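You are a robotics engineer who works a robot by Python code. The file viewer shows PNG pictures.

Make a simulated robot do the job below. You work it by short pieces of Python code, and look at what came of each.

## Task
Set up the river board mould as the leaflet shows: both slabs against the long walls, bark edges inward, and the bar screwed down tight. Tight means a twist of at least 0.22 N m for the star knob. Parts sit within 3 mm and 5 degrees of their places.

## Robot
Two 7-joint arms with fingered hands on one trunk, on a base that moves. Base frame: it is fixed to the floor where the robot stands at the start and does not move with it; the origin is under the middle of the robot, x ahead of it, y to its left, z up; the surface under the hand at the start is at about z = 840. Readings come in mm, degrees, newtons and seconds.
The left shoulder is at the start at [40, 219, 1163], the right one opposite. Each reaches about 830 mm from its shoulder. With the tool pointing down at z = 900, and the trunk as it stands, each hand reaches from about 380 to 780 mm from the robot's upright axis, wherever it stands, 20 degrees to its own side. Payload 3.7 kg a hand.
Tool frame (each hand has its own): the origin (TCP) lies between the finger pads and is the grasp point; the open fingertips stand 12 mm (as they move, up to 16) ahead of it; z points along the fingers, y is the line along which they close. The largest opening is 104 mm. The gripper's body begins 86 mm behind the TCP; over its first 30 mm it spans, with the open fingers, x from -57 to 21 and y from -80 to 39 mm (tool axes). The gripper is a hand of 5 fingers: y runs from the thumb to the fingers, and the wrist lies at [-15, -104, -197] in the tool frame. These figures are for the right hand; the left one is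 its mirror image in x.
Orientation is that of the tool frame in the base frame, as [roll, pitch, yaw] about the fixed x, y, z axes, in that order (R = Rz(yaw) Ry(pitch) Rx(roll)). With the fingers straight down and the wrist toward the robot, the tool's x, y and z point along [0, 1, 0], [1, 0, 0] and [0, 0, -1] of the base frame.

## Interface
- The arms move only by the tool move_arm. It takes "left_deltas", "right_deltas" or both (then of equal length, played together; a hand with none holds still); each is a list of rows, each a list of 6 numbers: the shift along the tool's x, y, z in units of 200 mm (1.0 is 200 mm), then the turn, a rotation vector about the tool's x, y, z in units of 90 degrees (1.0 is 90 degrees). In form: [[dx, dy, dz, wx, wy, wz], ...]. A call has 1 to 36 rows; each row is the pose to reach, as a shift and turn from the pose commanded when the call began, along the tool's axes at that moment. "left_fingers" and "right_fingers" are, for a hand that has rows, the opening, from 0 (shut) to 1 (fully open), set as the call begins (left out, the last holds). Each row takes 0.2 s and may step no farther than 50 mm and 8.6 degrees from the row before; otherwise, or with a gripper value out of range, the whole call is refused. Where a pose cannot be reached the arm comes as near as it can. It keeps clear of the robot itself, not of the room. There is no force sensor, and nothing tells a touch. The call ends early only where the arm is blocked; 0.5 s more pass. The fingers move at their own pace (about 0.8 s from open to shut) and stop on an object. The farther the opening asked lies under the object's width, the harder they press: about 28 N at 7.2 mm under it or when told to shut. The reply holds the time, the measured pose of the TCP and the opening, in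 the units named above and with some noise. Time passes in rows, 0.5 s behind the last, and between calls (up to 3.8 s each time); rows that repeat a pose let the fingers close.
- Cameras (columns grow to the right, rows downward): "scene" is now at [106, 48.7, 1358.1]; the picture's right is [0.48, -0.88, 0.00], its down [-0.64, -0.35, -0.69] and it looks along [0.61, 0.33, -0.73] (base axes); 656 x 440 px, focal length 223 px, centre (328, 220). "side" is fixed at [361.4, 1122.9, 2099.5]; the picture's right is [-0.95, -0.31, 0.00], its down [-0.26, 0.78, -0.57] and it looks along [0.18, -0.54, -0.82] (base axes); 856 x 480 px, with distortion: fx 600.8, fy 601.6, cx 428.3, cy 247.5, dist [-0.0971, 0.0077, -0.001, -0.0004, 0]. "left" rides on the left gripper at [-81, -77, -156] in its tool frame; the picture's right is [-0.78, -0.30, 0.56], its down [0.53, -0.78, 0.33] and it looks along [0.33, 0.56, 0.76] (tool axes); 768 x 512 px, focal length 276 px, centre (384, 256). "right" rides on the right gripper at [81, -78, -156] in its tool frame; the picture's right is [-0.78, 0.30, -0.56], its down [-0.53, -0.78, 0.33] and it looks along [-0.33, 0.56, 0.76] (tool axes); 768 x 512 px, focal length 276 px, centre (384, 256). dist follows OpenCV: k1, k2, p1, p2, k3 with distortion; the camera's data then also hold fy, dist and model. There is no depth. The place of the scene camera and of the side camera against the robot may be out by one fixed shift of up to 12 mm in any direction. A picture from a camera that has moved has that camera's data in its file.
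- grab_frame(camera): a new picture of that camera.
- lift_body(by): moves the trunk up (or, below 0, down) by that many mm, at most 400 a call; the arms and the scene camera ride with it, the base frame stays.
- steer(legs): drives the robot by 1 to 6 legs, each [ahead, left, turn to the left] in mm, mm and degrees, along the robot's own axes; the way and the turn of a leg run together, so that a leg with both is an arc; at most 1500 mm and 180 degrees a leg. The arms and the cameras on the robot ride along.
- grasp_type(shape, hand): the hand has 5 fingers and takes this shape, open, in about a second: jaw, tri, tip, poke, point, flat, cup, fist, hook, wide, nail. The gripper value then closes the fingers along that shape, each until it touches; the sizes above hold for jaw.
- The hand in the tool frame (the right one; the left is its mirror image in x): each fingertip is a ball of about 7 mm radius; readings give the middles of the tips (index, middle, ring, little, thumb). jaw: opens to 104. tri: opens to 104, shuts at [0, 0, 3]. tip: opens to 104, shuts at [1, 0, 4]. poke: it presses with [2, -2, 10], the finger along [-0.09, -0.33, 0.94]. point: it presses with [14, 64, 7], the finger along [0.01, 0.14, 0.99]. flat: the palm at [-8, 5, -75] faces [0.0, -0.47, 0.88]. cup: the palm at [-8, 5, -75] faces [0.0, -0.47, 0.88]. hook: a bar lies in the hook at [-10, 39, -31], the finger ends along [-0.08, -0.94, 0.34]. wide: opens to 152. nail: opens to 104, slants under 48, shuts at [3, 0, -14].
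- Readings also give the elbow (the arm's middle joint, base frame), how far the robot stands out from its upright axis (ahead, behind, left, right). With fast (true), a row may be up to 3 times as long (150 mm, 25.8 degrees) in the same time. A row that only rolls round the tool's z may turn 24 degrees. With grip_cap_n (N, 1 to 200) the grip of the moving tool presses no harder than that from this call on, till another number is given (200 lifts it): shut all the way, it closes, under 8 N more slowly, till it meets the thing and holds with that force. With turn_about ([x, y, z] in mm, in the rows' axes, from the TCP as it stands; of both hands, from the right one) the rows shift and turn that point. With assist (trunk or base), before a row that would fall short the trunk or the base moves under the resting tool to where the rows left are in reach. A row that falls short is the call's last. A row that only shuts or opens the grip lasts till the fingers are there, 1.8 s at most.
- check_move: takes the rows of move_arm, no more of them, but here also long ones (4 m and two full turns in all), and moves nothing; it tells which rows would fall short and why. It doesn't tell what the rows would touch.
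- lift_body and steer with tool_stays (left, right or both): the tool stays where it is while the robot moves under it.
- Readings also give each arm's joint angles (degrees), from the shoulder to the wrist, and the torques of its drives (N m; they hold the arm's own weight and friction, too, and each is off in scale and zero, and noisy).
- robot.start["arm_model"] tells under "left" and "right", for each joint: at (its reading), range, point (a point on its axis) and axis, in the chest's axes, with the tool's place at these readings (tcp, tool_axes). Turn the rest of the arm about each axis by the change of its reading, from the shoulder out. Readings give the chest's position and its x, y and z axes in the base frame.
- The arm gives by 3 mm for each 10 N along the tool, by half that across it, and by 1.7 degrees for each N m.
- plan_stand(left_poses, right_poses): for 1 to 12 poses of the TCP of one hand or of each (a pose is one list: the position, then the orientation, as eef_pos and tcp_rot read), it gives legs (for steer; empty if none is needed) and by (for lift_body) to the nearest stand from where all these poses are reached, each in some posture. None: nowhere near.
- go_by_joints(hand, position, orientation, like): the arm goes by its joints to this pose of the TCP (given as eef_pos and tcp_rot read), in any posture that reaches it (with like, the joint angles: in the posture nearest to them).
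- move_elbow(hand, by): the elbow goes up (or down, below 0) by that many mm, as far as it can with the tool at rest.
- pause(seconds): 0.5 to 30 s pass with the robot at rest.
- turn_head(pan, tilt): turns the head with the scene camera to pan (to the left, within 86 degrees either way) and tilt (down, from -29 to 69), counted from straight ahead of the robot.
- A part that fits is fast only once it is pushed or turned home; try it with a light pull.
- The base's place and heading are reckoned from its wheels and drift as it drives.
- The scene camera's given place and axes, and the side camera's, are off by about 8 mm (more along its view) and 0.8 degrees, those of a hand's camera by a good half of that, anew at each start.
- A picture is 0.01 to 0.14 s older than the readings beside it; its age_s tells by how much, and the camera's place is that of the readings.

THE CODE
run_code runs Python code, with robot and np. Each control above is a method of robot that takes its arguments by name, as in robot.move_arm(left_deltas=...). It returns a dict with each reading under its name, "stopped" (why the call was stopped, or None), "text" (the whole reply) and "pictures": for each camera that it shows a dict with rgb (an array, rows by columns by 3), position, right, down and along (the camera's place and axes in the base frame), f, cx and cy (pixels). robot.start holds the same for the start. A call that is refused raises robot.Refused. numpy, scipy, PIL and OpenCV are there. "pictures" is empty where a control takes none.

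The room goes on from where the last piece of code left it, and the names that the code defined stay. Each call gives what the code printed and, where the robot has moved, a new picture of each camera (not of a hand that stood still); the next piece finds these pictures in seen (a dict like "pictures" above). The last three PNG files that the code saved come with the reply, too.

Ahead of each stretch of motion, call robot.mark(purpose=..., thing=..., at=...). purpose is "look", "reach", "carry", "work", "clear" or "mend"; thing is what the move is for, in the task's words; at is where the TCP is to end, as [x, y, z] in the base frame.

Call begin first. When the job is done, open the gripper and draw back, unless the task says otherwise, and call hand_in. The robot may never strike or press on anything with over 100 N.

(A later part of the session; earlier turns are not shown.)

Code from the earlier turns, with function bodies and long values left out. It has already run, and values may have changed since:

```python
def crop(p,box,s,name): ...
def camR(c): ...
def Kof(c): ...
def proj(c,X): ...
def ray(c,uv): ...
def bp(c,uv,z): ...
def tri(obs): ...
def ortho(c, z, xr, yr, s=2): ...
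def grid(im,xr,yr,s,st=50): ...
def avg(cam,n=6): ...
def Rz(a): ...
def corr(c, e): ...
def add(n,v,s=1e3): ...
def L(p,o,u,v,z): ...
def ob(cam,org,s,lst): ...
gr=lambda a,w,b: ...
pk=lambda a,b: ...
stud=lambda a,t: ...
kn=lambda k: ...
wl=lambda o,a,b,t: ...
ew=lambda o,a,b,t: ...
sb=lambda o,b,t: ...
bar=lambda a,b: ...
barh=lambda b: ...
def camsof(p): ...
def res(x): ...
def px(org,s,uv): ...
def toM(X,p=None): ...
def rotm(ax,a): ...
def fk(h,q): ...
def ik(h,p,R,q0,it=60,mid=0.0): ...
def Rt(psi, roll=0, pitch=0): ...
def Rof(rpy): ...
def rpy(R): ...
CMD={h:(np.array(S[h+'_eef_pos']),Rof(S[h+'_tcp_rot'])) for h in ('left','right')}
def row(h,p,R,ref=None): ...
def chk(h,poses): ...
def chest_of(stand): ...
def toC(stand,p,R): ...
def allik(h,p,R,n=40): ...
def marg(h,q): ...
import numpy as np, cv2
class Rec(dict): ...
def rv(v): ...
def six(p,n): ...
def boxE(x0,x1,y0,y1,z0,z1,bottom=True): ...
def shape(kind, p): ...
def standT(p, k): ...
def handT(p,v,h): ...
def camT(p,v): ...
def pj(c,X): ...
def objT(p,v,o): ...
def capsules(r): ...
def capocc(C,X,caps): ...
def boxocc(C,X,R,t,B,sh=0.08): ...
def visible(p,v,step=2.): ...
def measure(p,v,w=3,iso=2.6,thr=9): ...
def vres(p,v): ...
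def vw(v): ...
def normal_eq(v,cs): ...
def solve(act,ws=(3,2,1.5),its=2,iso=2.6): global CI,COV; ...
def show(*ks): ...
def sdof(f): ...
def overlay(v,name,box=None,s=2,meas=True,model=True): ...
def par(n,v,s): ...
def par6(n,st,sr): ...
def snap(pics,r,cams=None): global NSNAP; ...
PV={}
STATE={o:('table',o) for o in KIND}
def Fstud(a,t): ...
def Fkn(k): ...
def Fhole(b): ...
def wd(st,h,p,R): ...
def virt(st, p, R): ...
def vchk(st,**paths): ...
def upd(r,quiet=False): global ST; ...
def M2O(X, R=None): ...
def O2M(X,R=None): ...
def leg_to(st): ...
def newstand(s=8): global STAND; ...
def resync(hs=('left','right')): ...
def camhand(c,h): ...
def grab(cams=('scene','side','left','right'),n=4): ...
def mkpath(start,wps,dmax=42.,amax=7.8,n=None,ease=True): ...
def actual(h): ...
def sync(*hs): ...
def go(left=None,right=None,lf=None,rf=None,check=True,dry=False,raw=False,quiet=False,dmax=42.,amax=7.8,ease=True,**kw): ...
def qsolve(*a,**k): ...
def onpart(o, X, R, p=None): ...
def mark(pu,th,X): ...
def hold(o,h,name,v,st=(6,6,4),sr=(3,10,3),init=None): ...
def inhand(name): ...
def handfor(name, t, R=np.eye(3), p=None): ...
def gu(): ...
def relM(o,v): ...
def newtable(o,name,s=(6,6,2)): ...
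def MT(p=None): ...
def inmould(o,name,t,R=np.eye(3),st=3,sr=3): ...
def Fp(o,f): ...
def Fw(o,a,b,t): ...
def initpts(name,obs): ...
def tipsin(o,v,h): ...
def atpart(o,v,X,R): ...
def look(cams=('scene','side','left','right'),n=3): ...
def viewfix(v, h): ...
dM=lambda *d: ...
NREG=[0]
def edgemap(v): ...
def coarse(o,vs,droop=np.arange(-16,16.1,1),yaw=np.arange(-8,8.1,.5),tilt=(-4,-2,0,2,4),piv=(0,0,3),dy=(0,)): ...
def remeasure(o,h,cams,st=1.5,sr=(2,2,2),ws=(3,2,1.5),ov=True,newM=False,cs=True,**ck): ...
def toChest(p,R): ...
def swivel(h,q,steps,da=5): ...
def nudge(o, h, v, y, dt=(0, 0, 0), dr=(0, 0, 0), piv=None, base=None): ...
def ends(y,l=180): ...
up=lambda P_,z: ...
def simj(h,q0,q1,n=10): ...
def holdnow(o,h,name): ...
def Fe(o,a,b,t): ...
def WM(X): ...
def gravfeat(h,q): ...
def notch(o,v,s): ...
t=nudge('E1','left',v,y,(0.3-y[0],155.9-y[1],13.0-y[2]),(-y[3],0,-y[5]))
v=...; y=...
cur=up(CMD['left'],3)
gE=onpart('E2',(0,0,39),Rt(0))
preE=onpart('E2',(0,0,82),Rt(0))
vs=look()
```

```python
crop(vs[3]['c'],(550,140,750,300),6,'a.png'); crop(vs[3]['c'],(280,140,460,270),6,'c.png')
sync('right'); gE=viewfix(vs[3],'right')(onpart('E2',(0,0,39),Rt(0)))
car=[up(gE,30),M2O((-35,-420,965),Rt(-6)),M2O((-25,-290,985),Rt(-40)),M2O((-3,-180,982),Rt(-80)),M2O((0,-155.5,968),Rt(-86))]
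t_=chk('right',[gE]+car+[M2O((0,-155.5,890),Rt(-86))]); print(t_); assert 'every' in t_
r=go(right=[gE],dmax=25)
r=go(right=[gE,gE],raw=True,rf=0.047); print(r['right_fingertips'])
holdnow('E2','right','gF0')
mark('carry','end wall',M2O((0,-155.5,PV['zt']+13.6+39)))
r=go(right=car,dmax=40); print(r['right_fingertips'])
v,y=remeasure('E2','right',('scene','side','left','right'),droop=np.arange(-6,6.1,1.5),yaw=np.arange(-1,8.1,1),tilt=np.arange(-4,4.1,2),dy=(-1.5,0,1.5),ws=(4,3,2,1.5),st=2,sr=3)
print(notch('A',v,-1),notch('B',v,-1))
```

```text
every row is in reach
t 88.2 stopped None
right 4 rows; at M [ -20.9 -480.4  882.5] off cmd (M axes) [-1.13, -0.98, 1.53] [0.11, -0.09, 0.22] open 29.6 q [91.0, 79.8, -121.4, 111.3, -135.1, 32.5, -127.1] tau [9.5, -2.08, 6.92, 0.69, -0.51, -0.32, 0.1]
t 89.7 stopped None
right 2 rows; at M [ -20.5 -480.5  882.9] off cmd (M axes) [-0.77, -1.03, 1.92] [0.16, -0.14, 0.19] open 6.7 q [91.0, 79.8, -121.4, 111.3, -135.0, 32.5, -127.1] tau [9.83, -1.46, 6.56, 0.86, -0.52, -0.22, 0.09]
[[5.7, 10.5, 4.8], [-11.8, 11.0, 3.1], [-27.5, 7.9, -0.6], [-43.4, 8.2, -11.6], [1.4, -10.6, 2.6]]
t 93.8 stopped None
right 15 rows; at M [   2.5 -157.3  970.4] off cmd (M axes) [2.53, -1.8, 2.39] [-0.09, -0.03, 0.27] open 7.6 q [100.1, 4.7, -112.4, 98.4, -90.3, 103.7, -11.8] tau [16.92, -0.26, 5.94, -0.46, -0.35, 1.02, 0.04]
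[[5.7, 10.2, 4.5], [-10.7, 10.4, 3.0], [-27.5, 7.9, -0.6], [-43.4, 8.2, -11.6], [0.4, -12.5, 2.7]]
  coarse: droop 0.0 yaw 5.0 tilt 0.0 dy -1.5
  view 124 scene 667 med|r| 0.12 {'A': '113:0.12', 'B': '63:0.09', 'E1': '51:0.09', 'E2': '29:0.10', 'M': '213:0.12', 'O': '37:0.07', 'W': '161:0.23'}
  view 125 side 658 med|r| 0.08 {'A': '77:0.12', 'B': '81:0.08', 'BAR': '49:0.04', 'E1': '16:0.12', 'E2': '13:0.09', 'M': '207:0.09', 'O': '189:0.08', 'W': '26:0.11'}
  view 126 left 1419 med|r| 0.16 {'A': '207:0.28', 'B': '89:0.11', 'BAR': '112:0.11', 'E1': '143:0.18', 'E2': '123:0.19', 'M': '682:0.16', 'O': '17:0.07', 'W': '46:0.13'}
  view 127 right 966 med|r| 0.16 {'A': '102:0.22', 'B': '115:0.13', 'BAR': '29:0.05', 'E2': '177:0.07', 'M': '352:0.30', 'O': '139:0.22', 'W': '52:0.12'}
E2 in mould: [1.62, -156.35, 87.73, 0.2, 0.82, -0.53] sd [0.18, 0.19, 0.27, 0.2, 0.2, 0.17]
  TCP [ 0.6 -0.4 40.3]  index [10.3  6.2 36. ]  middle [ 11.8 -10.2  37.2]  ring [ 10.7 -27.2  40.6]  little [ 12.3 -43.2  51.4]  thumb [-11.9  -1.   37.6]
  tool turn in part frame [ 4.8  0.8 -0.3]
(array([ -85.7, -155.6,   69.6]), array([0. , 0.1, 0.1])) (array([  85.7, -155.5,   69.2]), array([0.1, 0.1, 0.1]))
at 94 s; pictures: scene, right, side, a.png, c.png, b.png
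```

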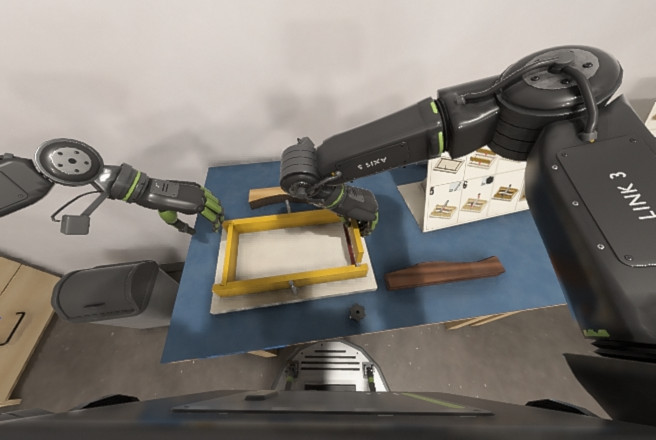

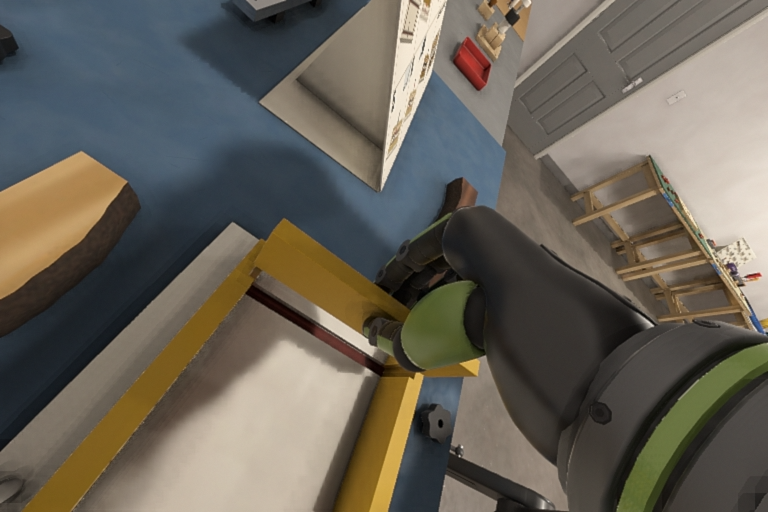

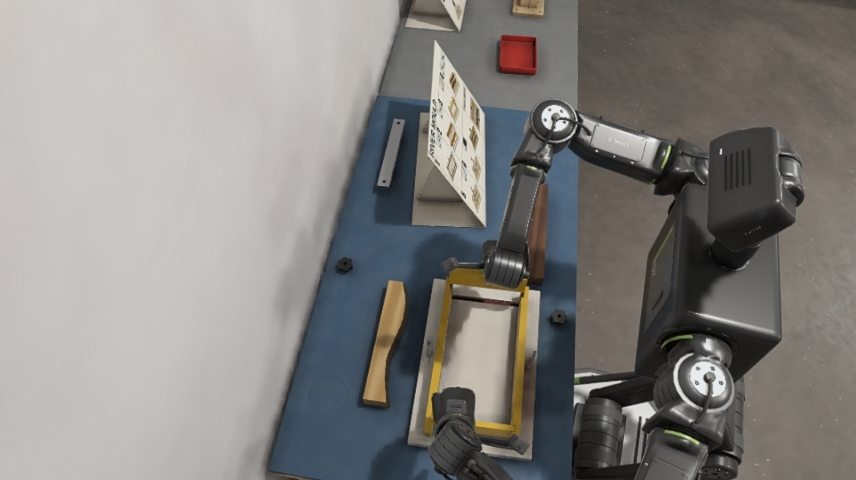

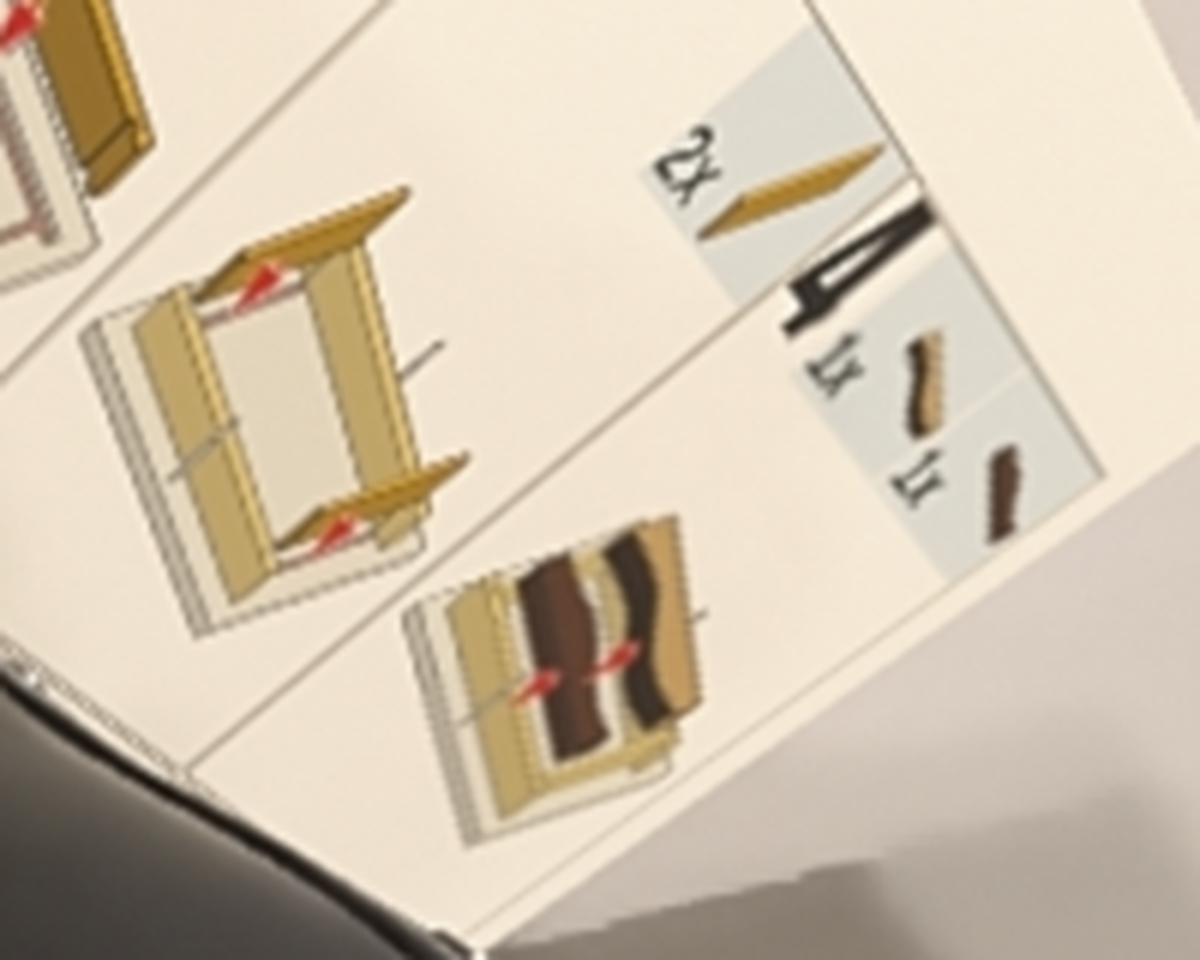

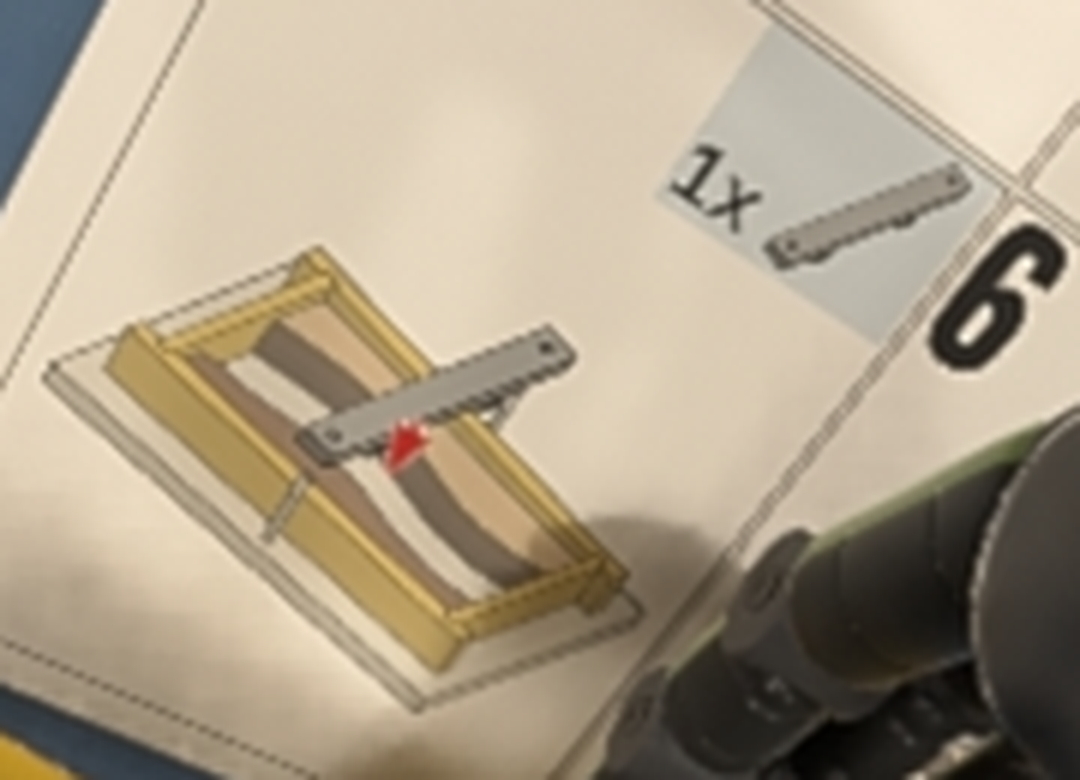

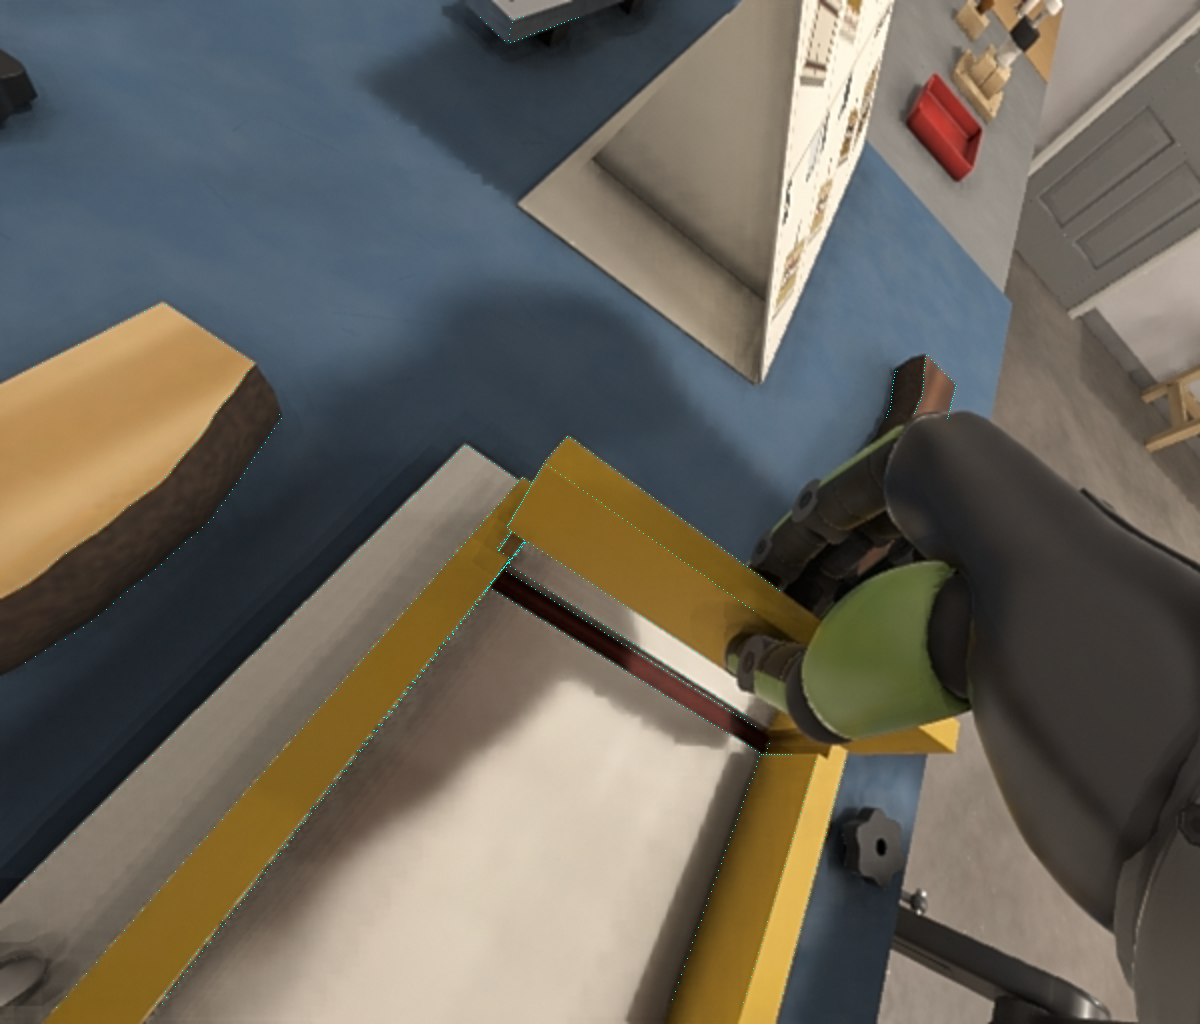

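```python
def refresh(*os,st=.4,sr=.3):
    for o in os:
        NREG[0]+=1; R,t=inhand(STATE[o][1]); inmould(o,'%sf%d_'%(o,NREG[0]),t,R,st=st,sr=sr if o not in('A','B') else (.1,1,.15))
t=nudge('E2','right',v,y,(0-y[0],-155.5-y[1],72.5-y[2]),(-y[3],-y[4],-y[5]))
r=go(right=[t],dmax=8)
refresh('A','B','E1')
v,y=remeasure('E2','right',('scene','side','left','right'),cs=False,ws=(3,2,1.5),newM=True); print(notch('A',v,-1),notch('B',v,-1)); relM('A',v); relM('B',v)
overlay(v,'a.png',(215,200,315,300),11,meas=False); overlay(v,'c.png',(360,330,500,420),9,meas=False)
```

```text
t 95.2 stopped None
right 4 rows; at M [  -0.3 -155.6  954. ] off cmd (M axes) [1.9, -1.13, 1.24] [-0.17, -0.01, -0.34] open 7.6 q [98.6, 3.9, -113.7, 98.6, -92.0, 102.7, -9.9] tau [16.9, -1.05, 5.49, -0.24, -0.41, 1.0, 0.05]
  view 128 scene 634 med|r| 0.13 {'A': '107:0.11', 'B': '51:0.11', 'E1': '51:0.11', 'E2': '36:0.07', 'M': '199:0.14', 'O': '30:0.07', 'W': '160:0.21'}
  view 129 side 663 med|r| 0.09 {'A': '73:0.14', 'B': '79:0.10', 'BAR': '49:0.04', 'E1': '16:0.09', 'E2': '13:0.15', 'M': '208:0.09', 'O': '211:0.08', 'W': '14:0.06'}
  view 130 left 1612 med|r| 0.16 {'A': '319:0.16', 'B': '82:0.10', 'BAR': '112:0.11', 'E1': '143:0.18', 'E2': '111:0.16', 'M': '772:0.17', 'O': '21:0.12', 'W': '52:0.18'}
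  view 131 right 925 med|r| 0.14 {'A': '88:0.19', 'B': '106:0.14', 'BAR': '8:0.03', 'E2': '180:0.13', 'M': '339:0.14', 'O': '136:0.21', 'W': '68:0.09'}
E2 in mould: [-0.82, -154.85, 72.52, -0.16, 0.25, -0.46] sd [0.18, 0.21, 0.29, 0.22, 0.21, 0.18]
  TCP [ 0.6 -0.4 40.2]  index [10.4  6.2 35.8]  middle [ 11.9 -10.2  37. ]  ring [ 11.2 -26.5  40.3]  little [ 12.3 -43.2  51. ]  thumb [-11.8  -1.   37.4]
  tool turn in part frame [ 4.7  1.  -0.2]
(array([ -86. , -155.6,   69.5]), array([0.2, 0.2, 0.3])) (array([  85.5, -155.5,   69.4]), array([0.2, 0.3, 0.4]))
A in mould: [-88.0, 0.24, 13.87, -0.1, 0.27, -0.04] sd [0.16, 0.24, 0.27, 0.08, 0.18, 0.06]
B in mould: [88.27, 0.51, 14.07, 0.01, -0.39, -0.2] sd [0.34, 0.29, 0.3, 0.09, 0.38, 0.07]
at 95 s; pictures: scene, right, side, b.png, a.png, c.png
```

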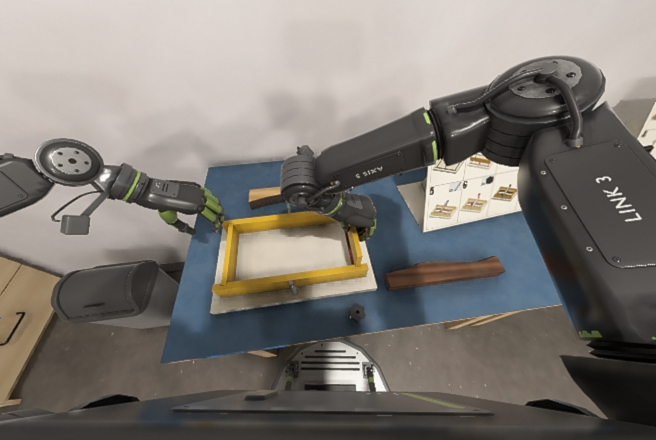

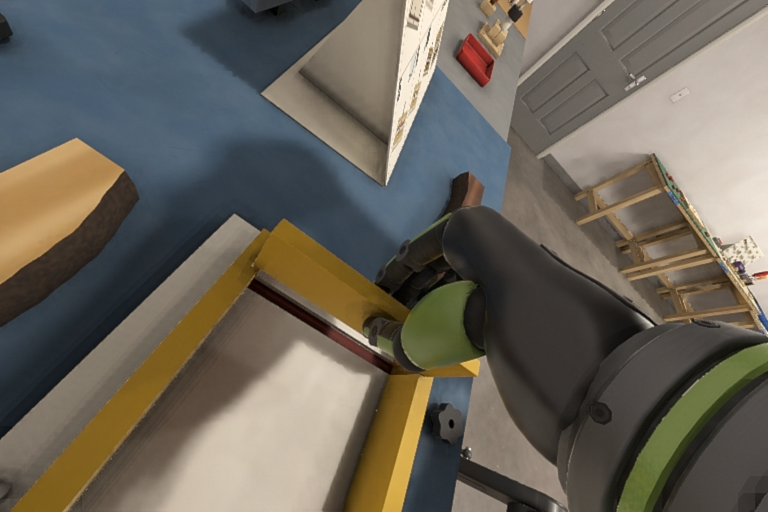

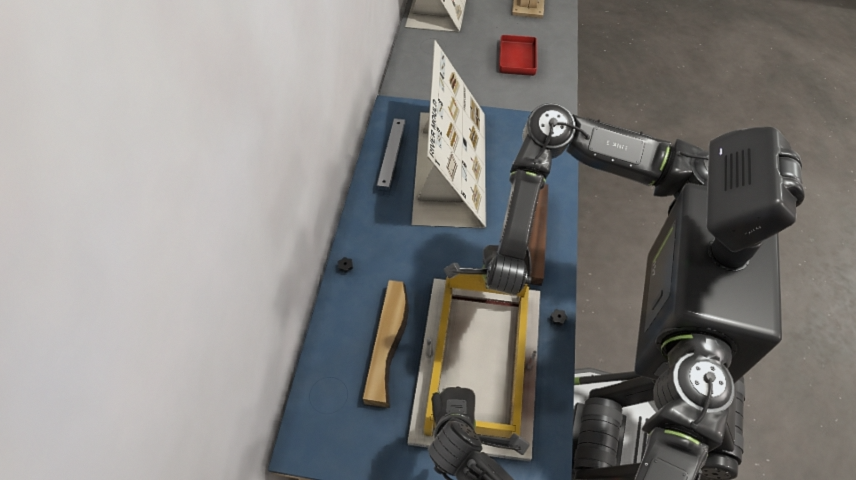

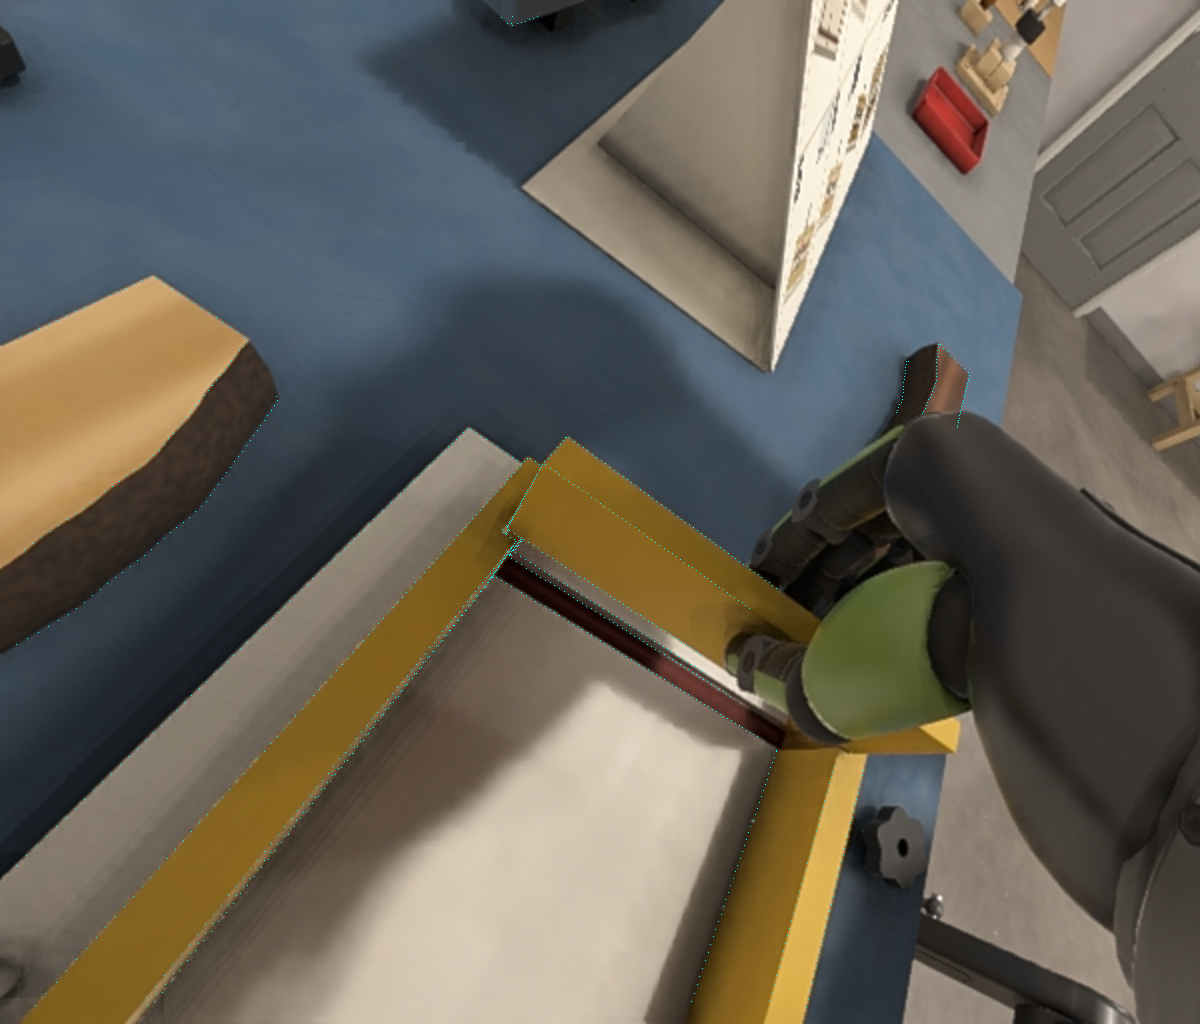

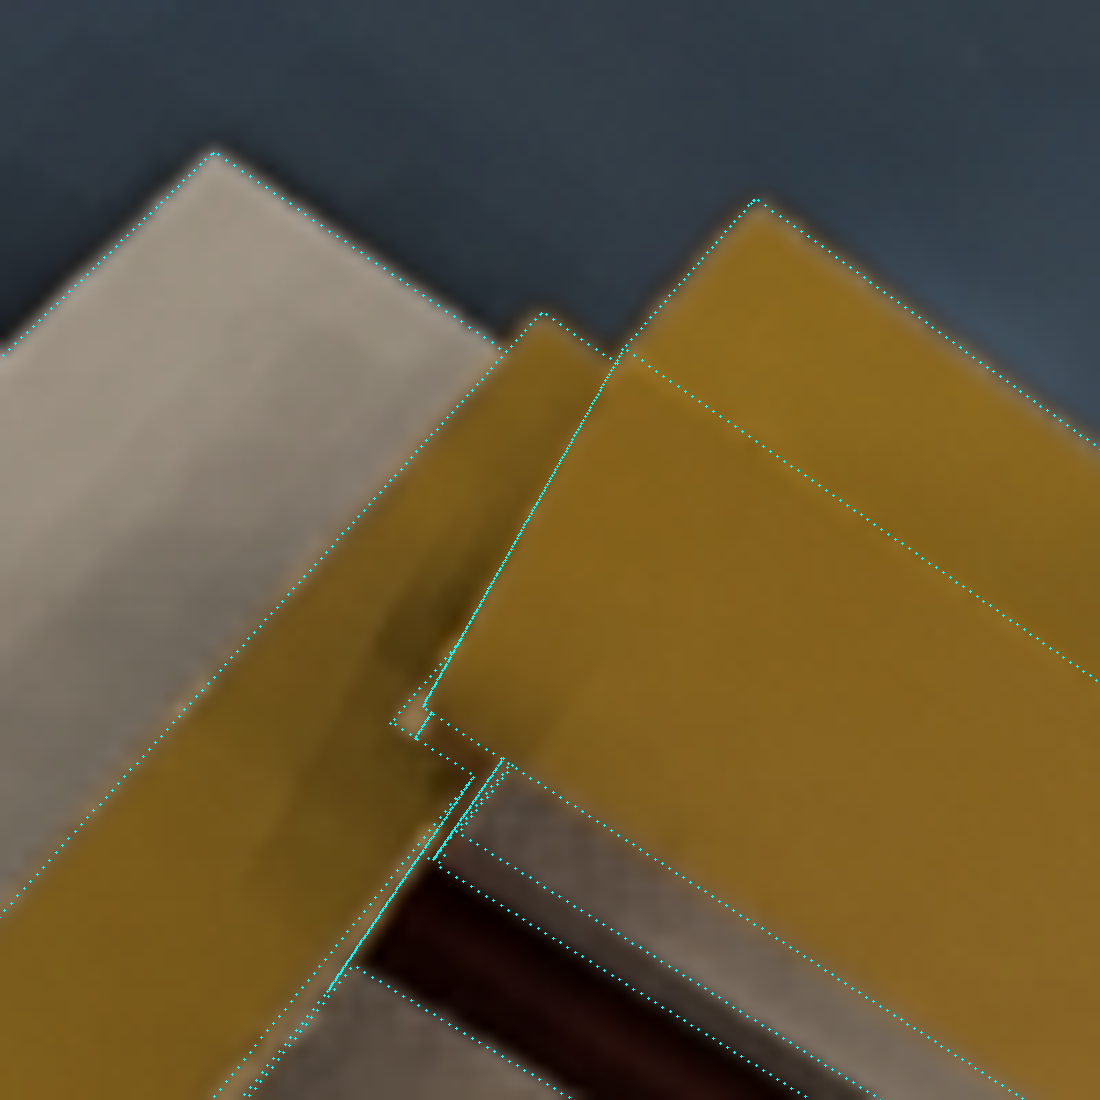

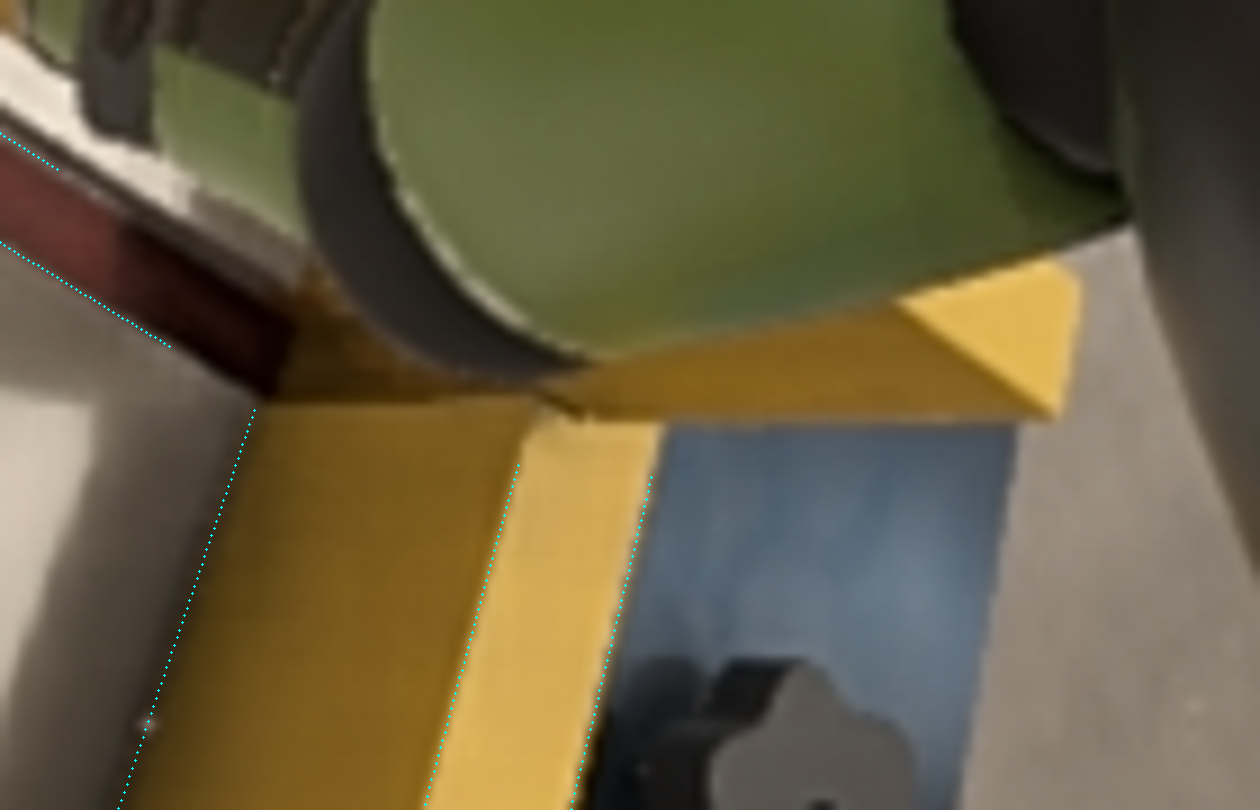

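```python
t=nudge('E2','right',v,y,(-0.25-y[0],-155.55-y[1],-0.5),(-y[3],-y[4],-y[5]))
r=go(right=[t,up(t,-1.5),up(t,-4.5),up(t,-7.5)],raw=True)
v,y=remeasure('E2','right',('scene','side','left','right'),droop=np.arange(-3,3.1,1),yaw=np.arange(-2,2.1,1),tilt=np.arange(-2,2.1,1),ws=(3,2,1.5),ov=False)
```

```text
t 96.3 stopped None
right 4 rows; at M [  -0.4 -157.7  946.9] off cmd (M axes) [1.5, -2.45, 2.14] [0.12, 0.28, -0.19] open 7.7 q [97.9, 4.2, -114.3, 98.8, -93.0, 101.7, -10.1] tau [17.3, -0.1, 5.79, -0.6, -0.3, 1.03, 0.02]
  coarse: droop 1.0 yaw 0.0 tilt 0.0 dy 0
  view 132 scene 639 med|r| 0.14 {'A': '115:0.18', 'B': '51:0.13', 'E1': '51:0.10', 'E2': '35:0.07', 'M': '193:0.13', 'O': '33:0.07', 'W': '161:0.22'}
  view 133 side 656 med|r| 0.09 {'A': '72:0.12', 'B': '75:0.10', 'BAR': '49:0.03', 'E1': '17:0.09', 'E2': '14:0.17', 'M': '204:0.09', 'O': '211:0.08', 'W': '14:0.06'}
  view 134 left 1692 med|r| 0.18 {'A': '357:0.17', 'B': '107:0.17', 'BAR': '112:0.11', 'E1': '143:0.17', 'E2': '103:0.21', 'M': '794:0.22', 'O': '21:0.09', 'W': '55:0.21'}
  view 135 right 940 med|r| 0.13 {'A': '85:0.21', 'B': '146:0.13', 'E2': '170:0.09', 'M': '322:0.12', 'O': '140:0.20', 'W': '77:0.13'}
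E2 in mould: [-0.79, -155.69, 64.96, 0.29, 0.65, 0.02] sd [0.17, 0.23, 0.32, 0.24, 0.24, 0.19]
  TCP [ 0.7 -0.4 40. ]  index [10.5  6.2 35.7]  middle [ 12.  -10.1  36.8]  ring [ 10.4 -27.   40.6]  little [ 12.5 -43.3  50.5]  thumb [-11.7  -1.   37.2]
  tool turn in part frame [ 4.7  1.5 -0.3]
at 96 s; pictures: scene, right, side
```

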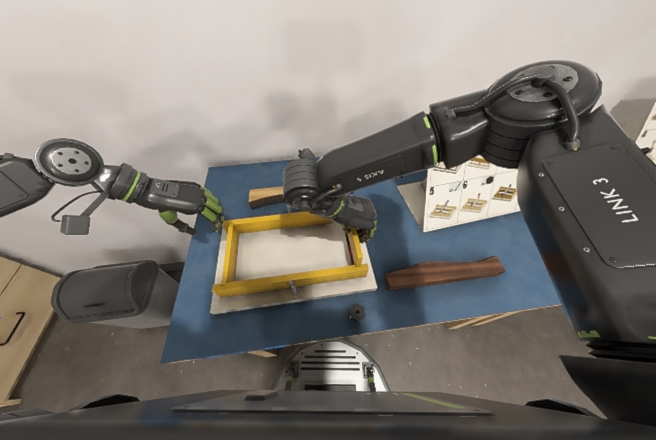

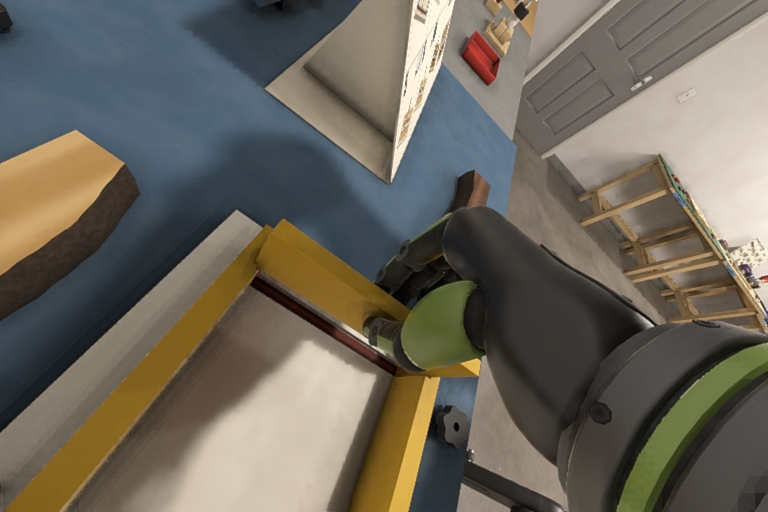

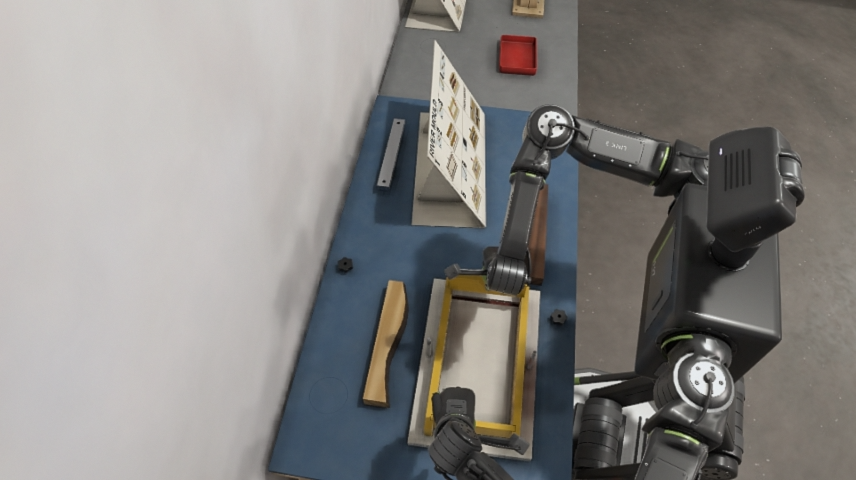

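```python
t=nudge('E2','right',v,y,(-0.3-y[0],-155.6-y[1],13.0-y[2]),(-y[3],-y[4]*.7,-y[5]))
r=go(right=[up(t,40),up(t,26),up(t,14),up(t,8),up(t,3),up(t,-1)],raw=True)
v,y=remeasure('E2','right',('scene','side','left','right'),droop=np.arange(-2,2.1,1),yaw=np.arange(-1,1.1,1),tilt=(0,),ws=(4,2,1.5),sr=.8,ov=True)
```

```text
t 98.0 stopped None
right 6 rows; at M [   2.2 -157.2  895.4] off cmd (M axes) [3.9, -2.33, 3.66] [0.13, -0.12, -0.16] open 8.1 q [92.2, 2.1, -118.5, 95.2, -98.1, 98.0, -8.6] tau [14.61, -1.03, 4.54, -0.23, -0.33, 0.46, -0.01]
  coarse: droop 1.0 yaw -1.0 tilt 0 dy 0
  view 136 scene 570 med|r| 0.14 {'A': '110:0.14', 'B': '45:0.12', 'E1': '51:0.11', 'E2': '13:0.08', 'M': '162:0.14', 'O': '42:0.07', 'W': '147:0.20'}
  view 137 side 595 med|r| 0.08 {'A': '65:0.13', 'B': '70:0.15', 'BAR': '49:0.04', 'E1': '16:0.09', 'M': '176:0.09', 'O': '206:0.08', 'W': '13:0.11'}
  view 138 left 1449 med|r| 0.22 {'A': '328:0.17', 'B': '142:0.44', 'BAR': '45:0.08', 'E1': '144:0.15', 'E2': '45:0.08', 'M': '644:0.30', 'O': '21:0.10', 'W': '80:0.15'}
  view 139 right 647 med|r| 0.16 {'A': '18:0.14', 'B': '44:0.34', 'E2': '85:0.10', 'M': '223:0.16', 'O': '130:0.26', 'W': '147:0.14'}
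E2 in mould: [1.91, -155.13, 14.67, 0.04, -0.32, 0.46] sd [0.31, 0.68, 0.39, 0.66, 0.31, 0.27]
  TCP [ 1.2 -0.7 39.1]  index [10.9  5.8 34.8]  middle [ 12.3 -10.6  35.9]  ring [ 11.4 -28.1  39.3]  little [ 12.5 -43.7  49.8]  thumb [-11.3  -1.2  36.4]
  tool turn in part frame [ 4.2  1.3 -0.3]
at 98 s; pictures: scene, right, side, b.png
```

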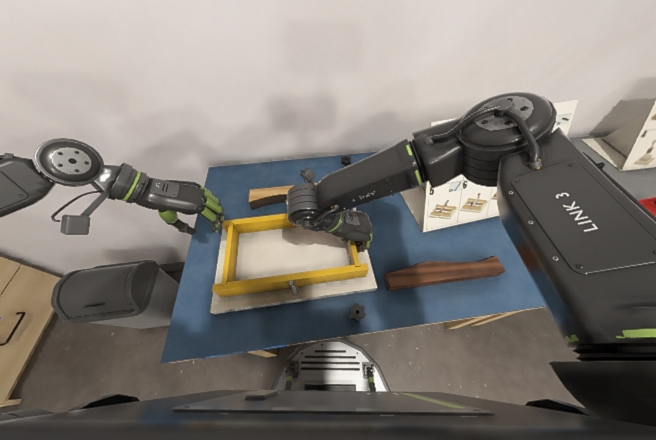

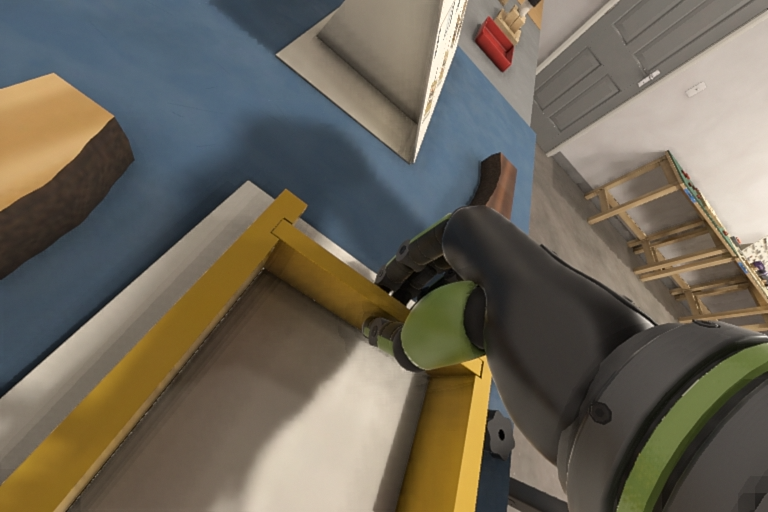

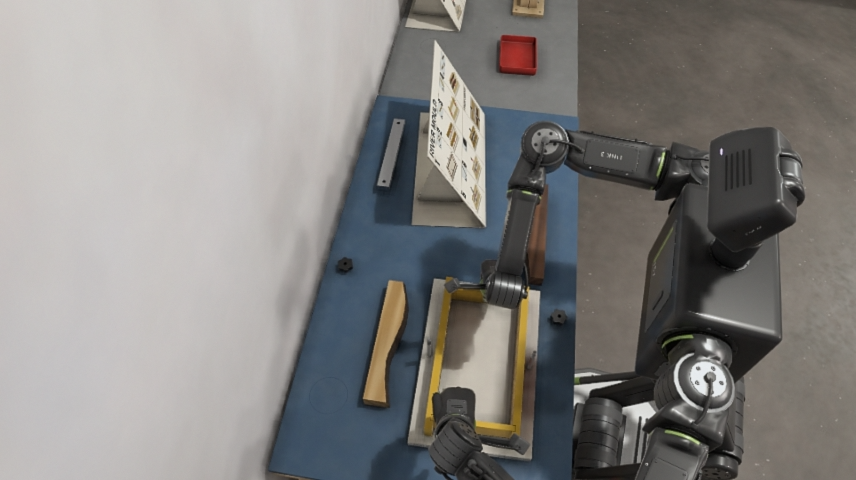

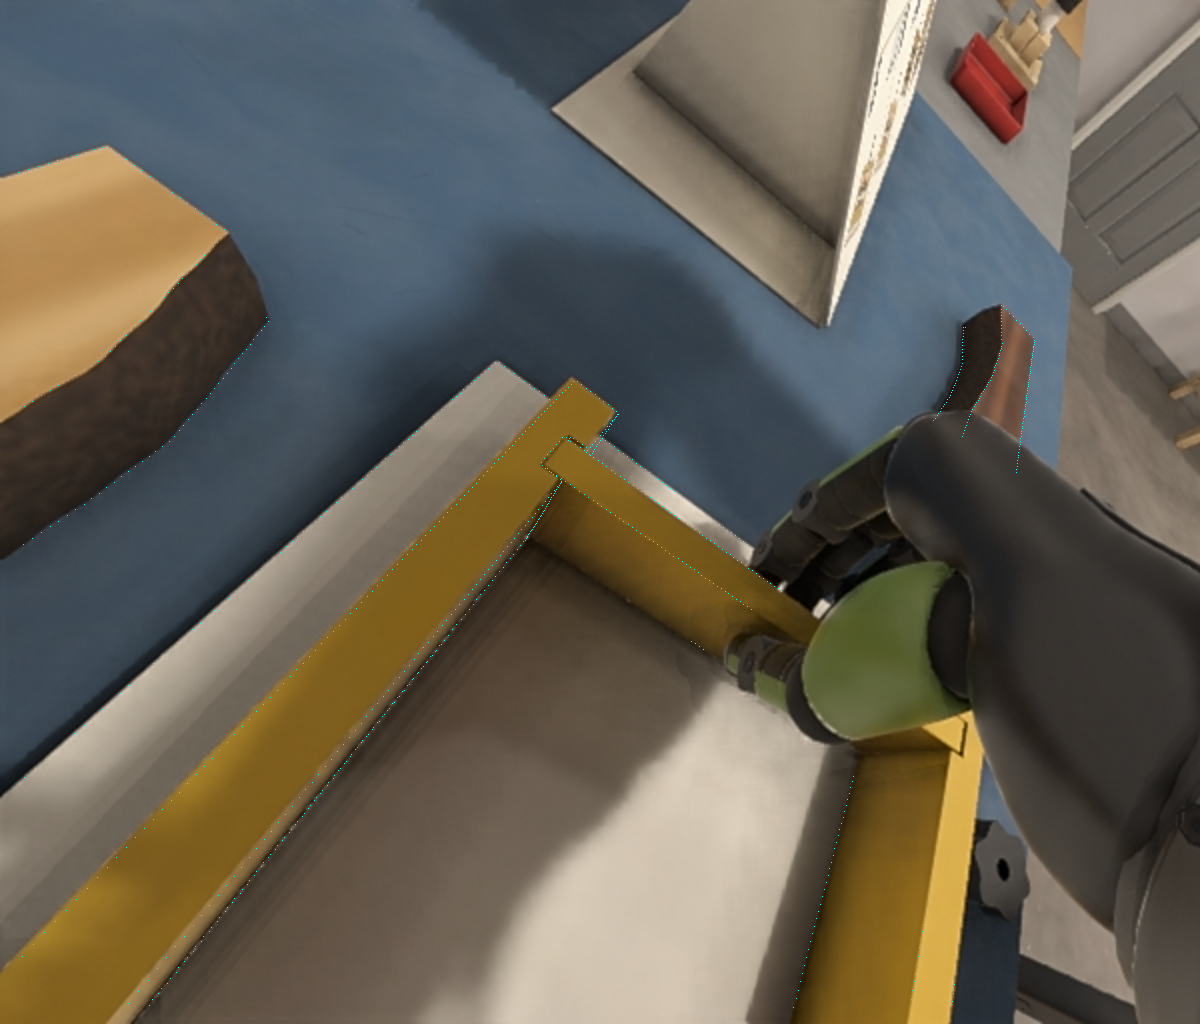

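```python
def slabw(o,yy,z): return np.interp(yy,np.linspace(-PV['sl']/2,PV['sl']/2,13),[PV[o+'w%d'%i] for i in range(13)])+PV[o+'b']*(1-z/PV['st'])
COM={}
for o in 'OW':
    yy=np.linspace(-149,149,300); w=slabw(o,yy,16); COM[o]=((w*w/2).sum()/w.sum(),(w*yy).sum()/w.sum()); print(o,COM[o],np.round([PV[o+'w%d'%i] for i in range(13)],1),PV[o+'b'],PV['st'],PV['sl'])
cur=(CMD['right'][0]+dM(-1.5,0,3),CMD['right'][1])
mark('clear','end wall',up(cur,70)[0])
r=go(right=[cur,cur],raw=True,rf=0.33)
inmould('E2','E2f',(0,-155.6,13.8),Rz(-90),st=(.8,1,1),sr=(.6,.8,.4)); refresh('A','B',st=.6)
wO=slabw('O',COM['O'][1],16); gO=onpart('O',(wO/2,COM['O'][1],19),Rt(180)); preO=up(gO,50)
wW=slabw('W',COM['W'][1],16); gW=onpart('W',(wW/2,COM['W'][1],19),Rt(0)); preW=up(gW,95)
sync('left')
RW=[up(cur,50),M2O((-25,-250,975),Rt(-55)),M2O((-75,-345,965),Rt(-15)),preW]; LW=[M2O((110,130,990),Rt(-55)),M2O((190,30,965),Rt(-15)),preO]
go(left=LW,right=RW,dry=True); print(O2M(gO[0]),O2M(gW[0]))
```

```text
O (np.float64(23.25696345534914), np.float64(3.591914914349934)) [49.9 43.6 37.3 33.9 31.6 35.9 41.  46.1 50.6 50.2 48.5 41.1 33.3] 7.438867988537811 33.60559144739103 297.9073305461249
W (np.float64(22.2509375043659), np.float64(2.2443812369131972)) [42.4 38.7 33.2 34.7 37.2 42.7 47.8 49.7 51.  45.  39.1 36.  33.2] 5.177360842673764 33.60559144739103 297.9073305461249
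t 98.9 stopped None
right 2 rows; at M [  -1.6 -155.8  896.3] off cmd (M axes) [1.62, -1.07, 1.55] [0.27, -0.04, -0.19] open 28.9 q [92.3, 2.2, -118.5, 95.8, -98.0, 98.1, -8.2] tau [16.01, -1.0, 5.35, -0.04, -0.31, 1.0, 0.03]
14 rows: every row is in reach
[211.4 -26.9 860.8] [-110.2 -375.5  860.8]
at 99 s; pictures: scene, right, side
```

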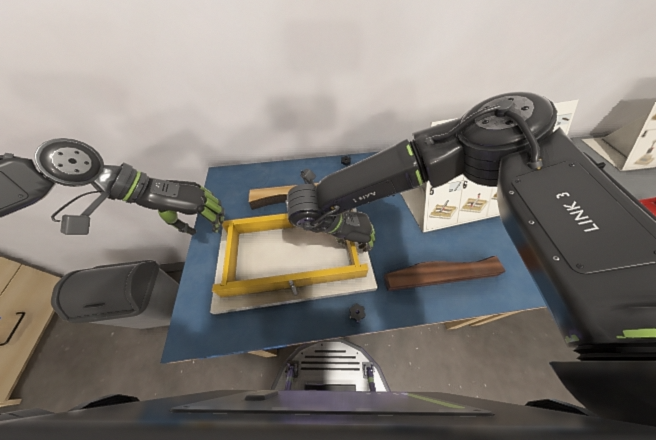

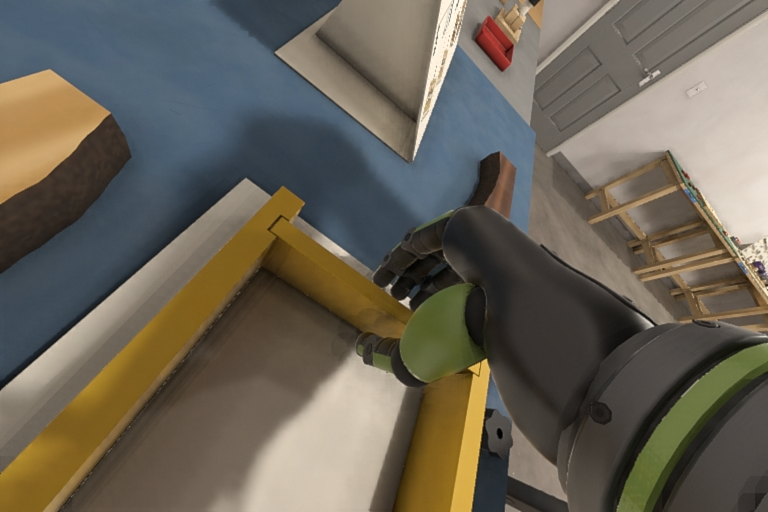

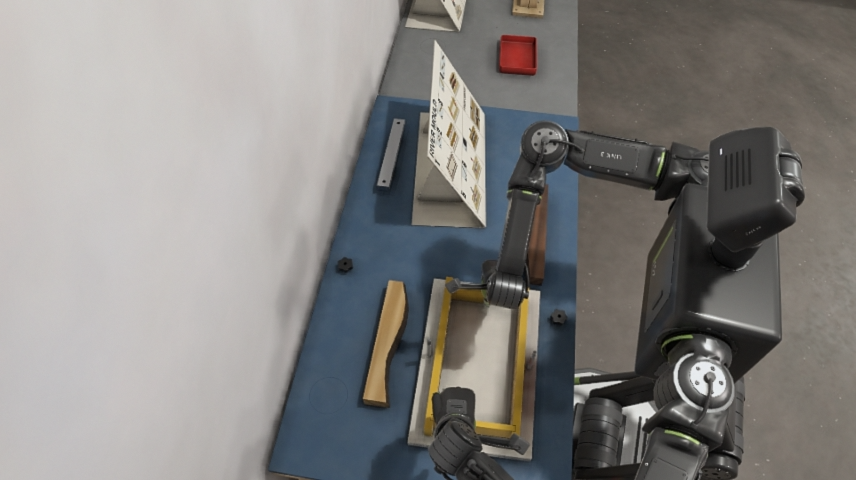

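```python
mark('reach','slab',gO[0])
r=go(left=LW,right=RW,lf=0.66,rf=0.68)
newtable('M','Mk',(1,1,.3))
vs=look(); solve(vs,ws=(4,2,1.5)); 
for o in ('A','B','E1','E2'): relM(o,vs[0])
tipsin('O',vs[2],'left'); tipsin('W',vs[3],'right')
overlay(vs[2],'b.png',(168,0,768,512),2,meas=False)
```

```text
t 102.9 stopped None
left 14 rows; at M [212.5 -28.3 911.4] off cmd (M axes) [1.1, -1.35, 0.61] [0.08, -0.07, -0.08] open 67.4 q [86.4, 24.8, -107.5, 83.2, 49.3, -61.0, 83.9] tau [16.62, -0.2, 4.57, -0.1, -0.89, 0.23, 0.02]
right 14 rows; at M [-109.8 -377.5  957.5] off cmd (M axes) [0.39, -2.01, 1.72] [-0.14, -0.0, -0.16] open 72.1 q [108.4, 91.1, -129.4, 144.2, -140.2, 55.7, -119.5] tau [6.41, -4.11, 5.3, 1.99, -0.63, -0.19, 0.05]
  view 140 scene 790 med|r| 0.11 {'A': '109:0.11', 'B': '117:0.14', 'BAR': '9:0.10', 'E1': '53:0.10', 'E2': '51:0.10', 'M': '219:0.12', 'O': '129:0.10', 'W': '103:0.12'}
  view 141 side 596 med|r| 0.08 {'A': '42:0.10', 'B': '35:0.08', 'BAR': '49:0.04', 'E1': '10:0.10', 'E2': '54:0.08', 'M': '172:0.09', 'O': '139:0.09', 'W': '95:0.12'}
  view 142 left 954 med|r| 0.12 {'B': '234:0.13', 'M': '370:0.11', 'O': '350:0.15'}
  view 143 right 1068 med|r| 0.17 {'A': '88:0.13', 'B': '62:0.16', 'E2': '162:0.09', 'M': '422:0.16', 'O': '50:0.07', 'W': '284:0.34'}
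A in mould: [-88.25, 0.34, 13.75, -0.06, 0.28, -0.06] sd [0.33, 0.26, 0.41, 0.08, 0.3, 0.07]
B in mould: [87.79, 0.19, 14.14, -0.01, 0.55, -0.01] sd [0.12, 0.16, 0.23, 0.07, 0.12, 0.04]
E1 in mould: [0.28, 156.6, 14.05, 0.32, 0.12, 0.05] sd [0.4, 0.24, 0.19, 0.24, 0.18, 0.09]
E2 in mould: [0.0, -155.41, 14.27, 0.2, 0.03, 0.04] sd [1.0, 0.49, 0.21, 0.51, 0.24, 0.16]
  TCP [22.4  4.9 69.4]  index [-18.3  11.2  65.6]  middle [-18.4  -5.8  67.1]  ring [-19.2 -23.6  68.6]  little [-21.9 -38.5  82.3]  thumb [65.5  5.2 66.4]
  tool turn in part frame [179.9   0.    0.1]
  TCP [ 25.5   1.5 115.5]  index [ 68.    7.5 111. ]  middle [ 66.9  -9.4 111.1]  ring [ 68.  -26.1 115.6]  little [ 70.2 -41.4 127.7]  thumb [-18.8   1.3 112.8]
  tool turn in part frame [-0.1 -0.1  0. ]
at 103 s; pictures: scene, right, left, side, b.png
```

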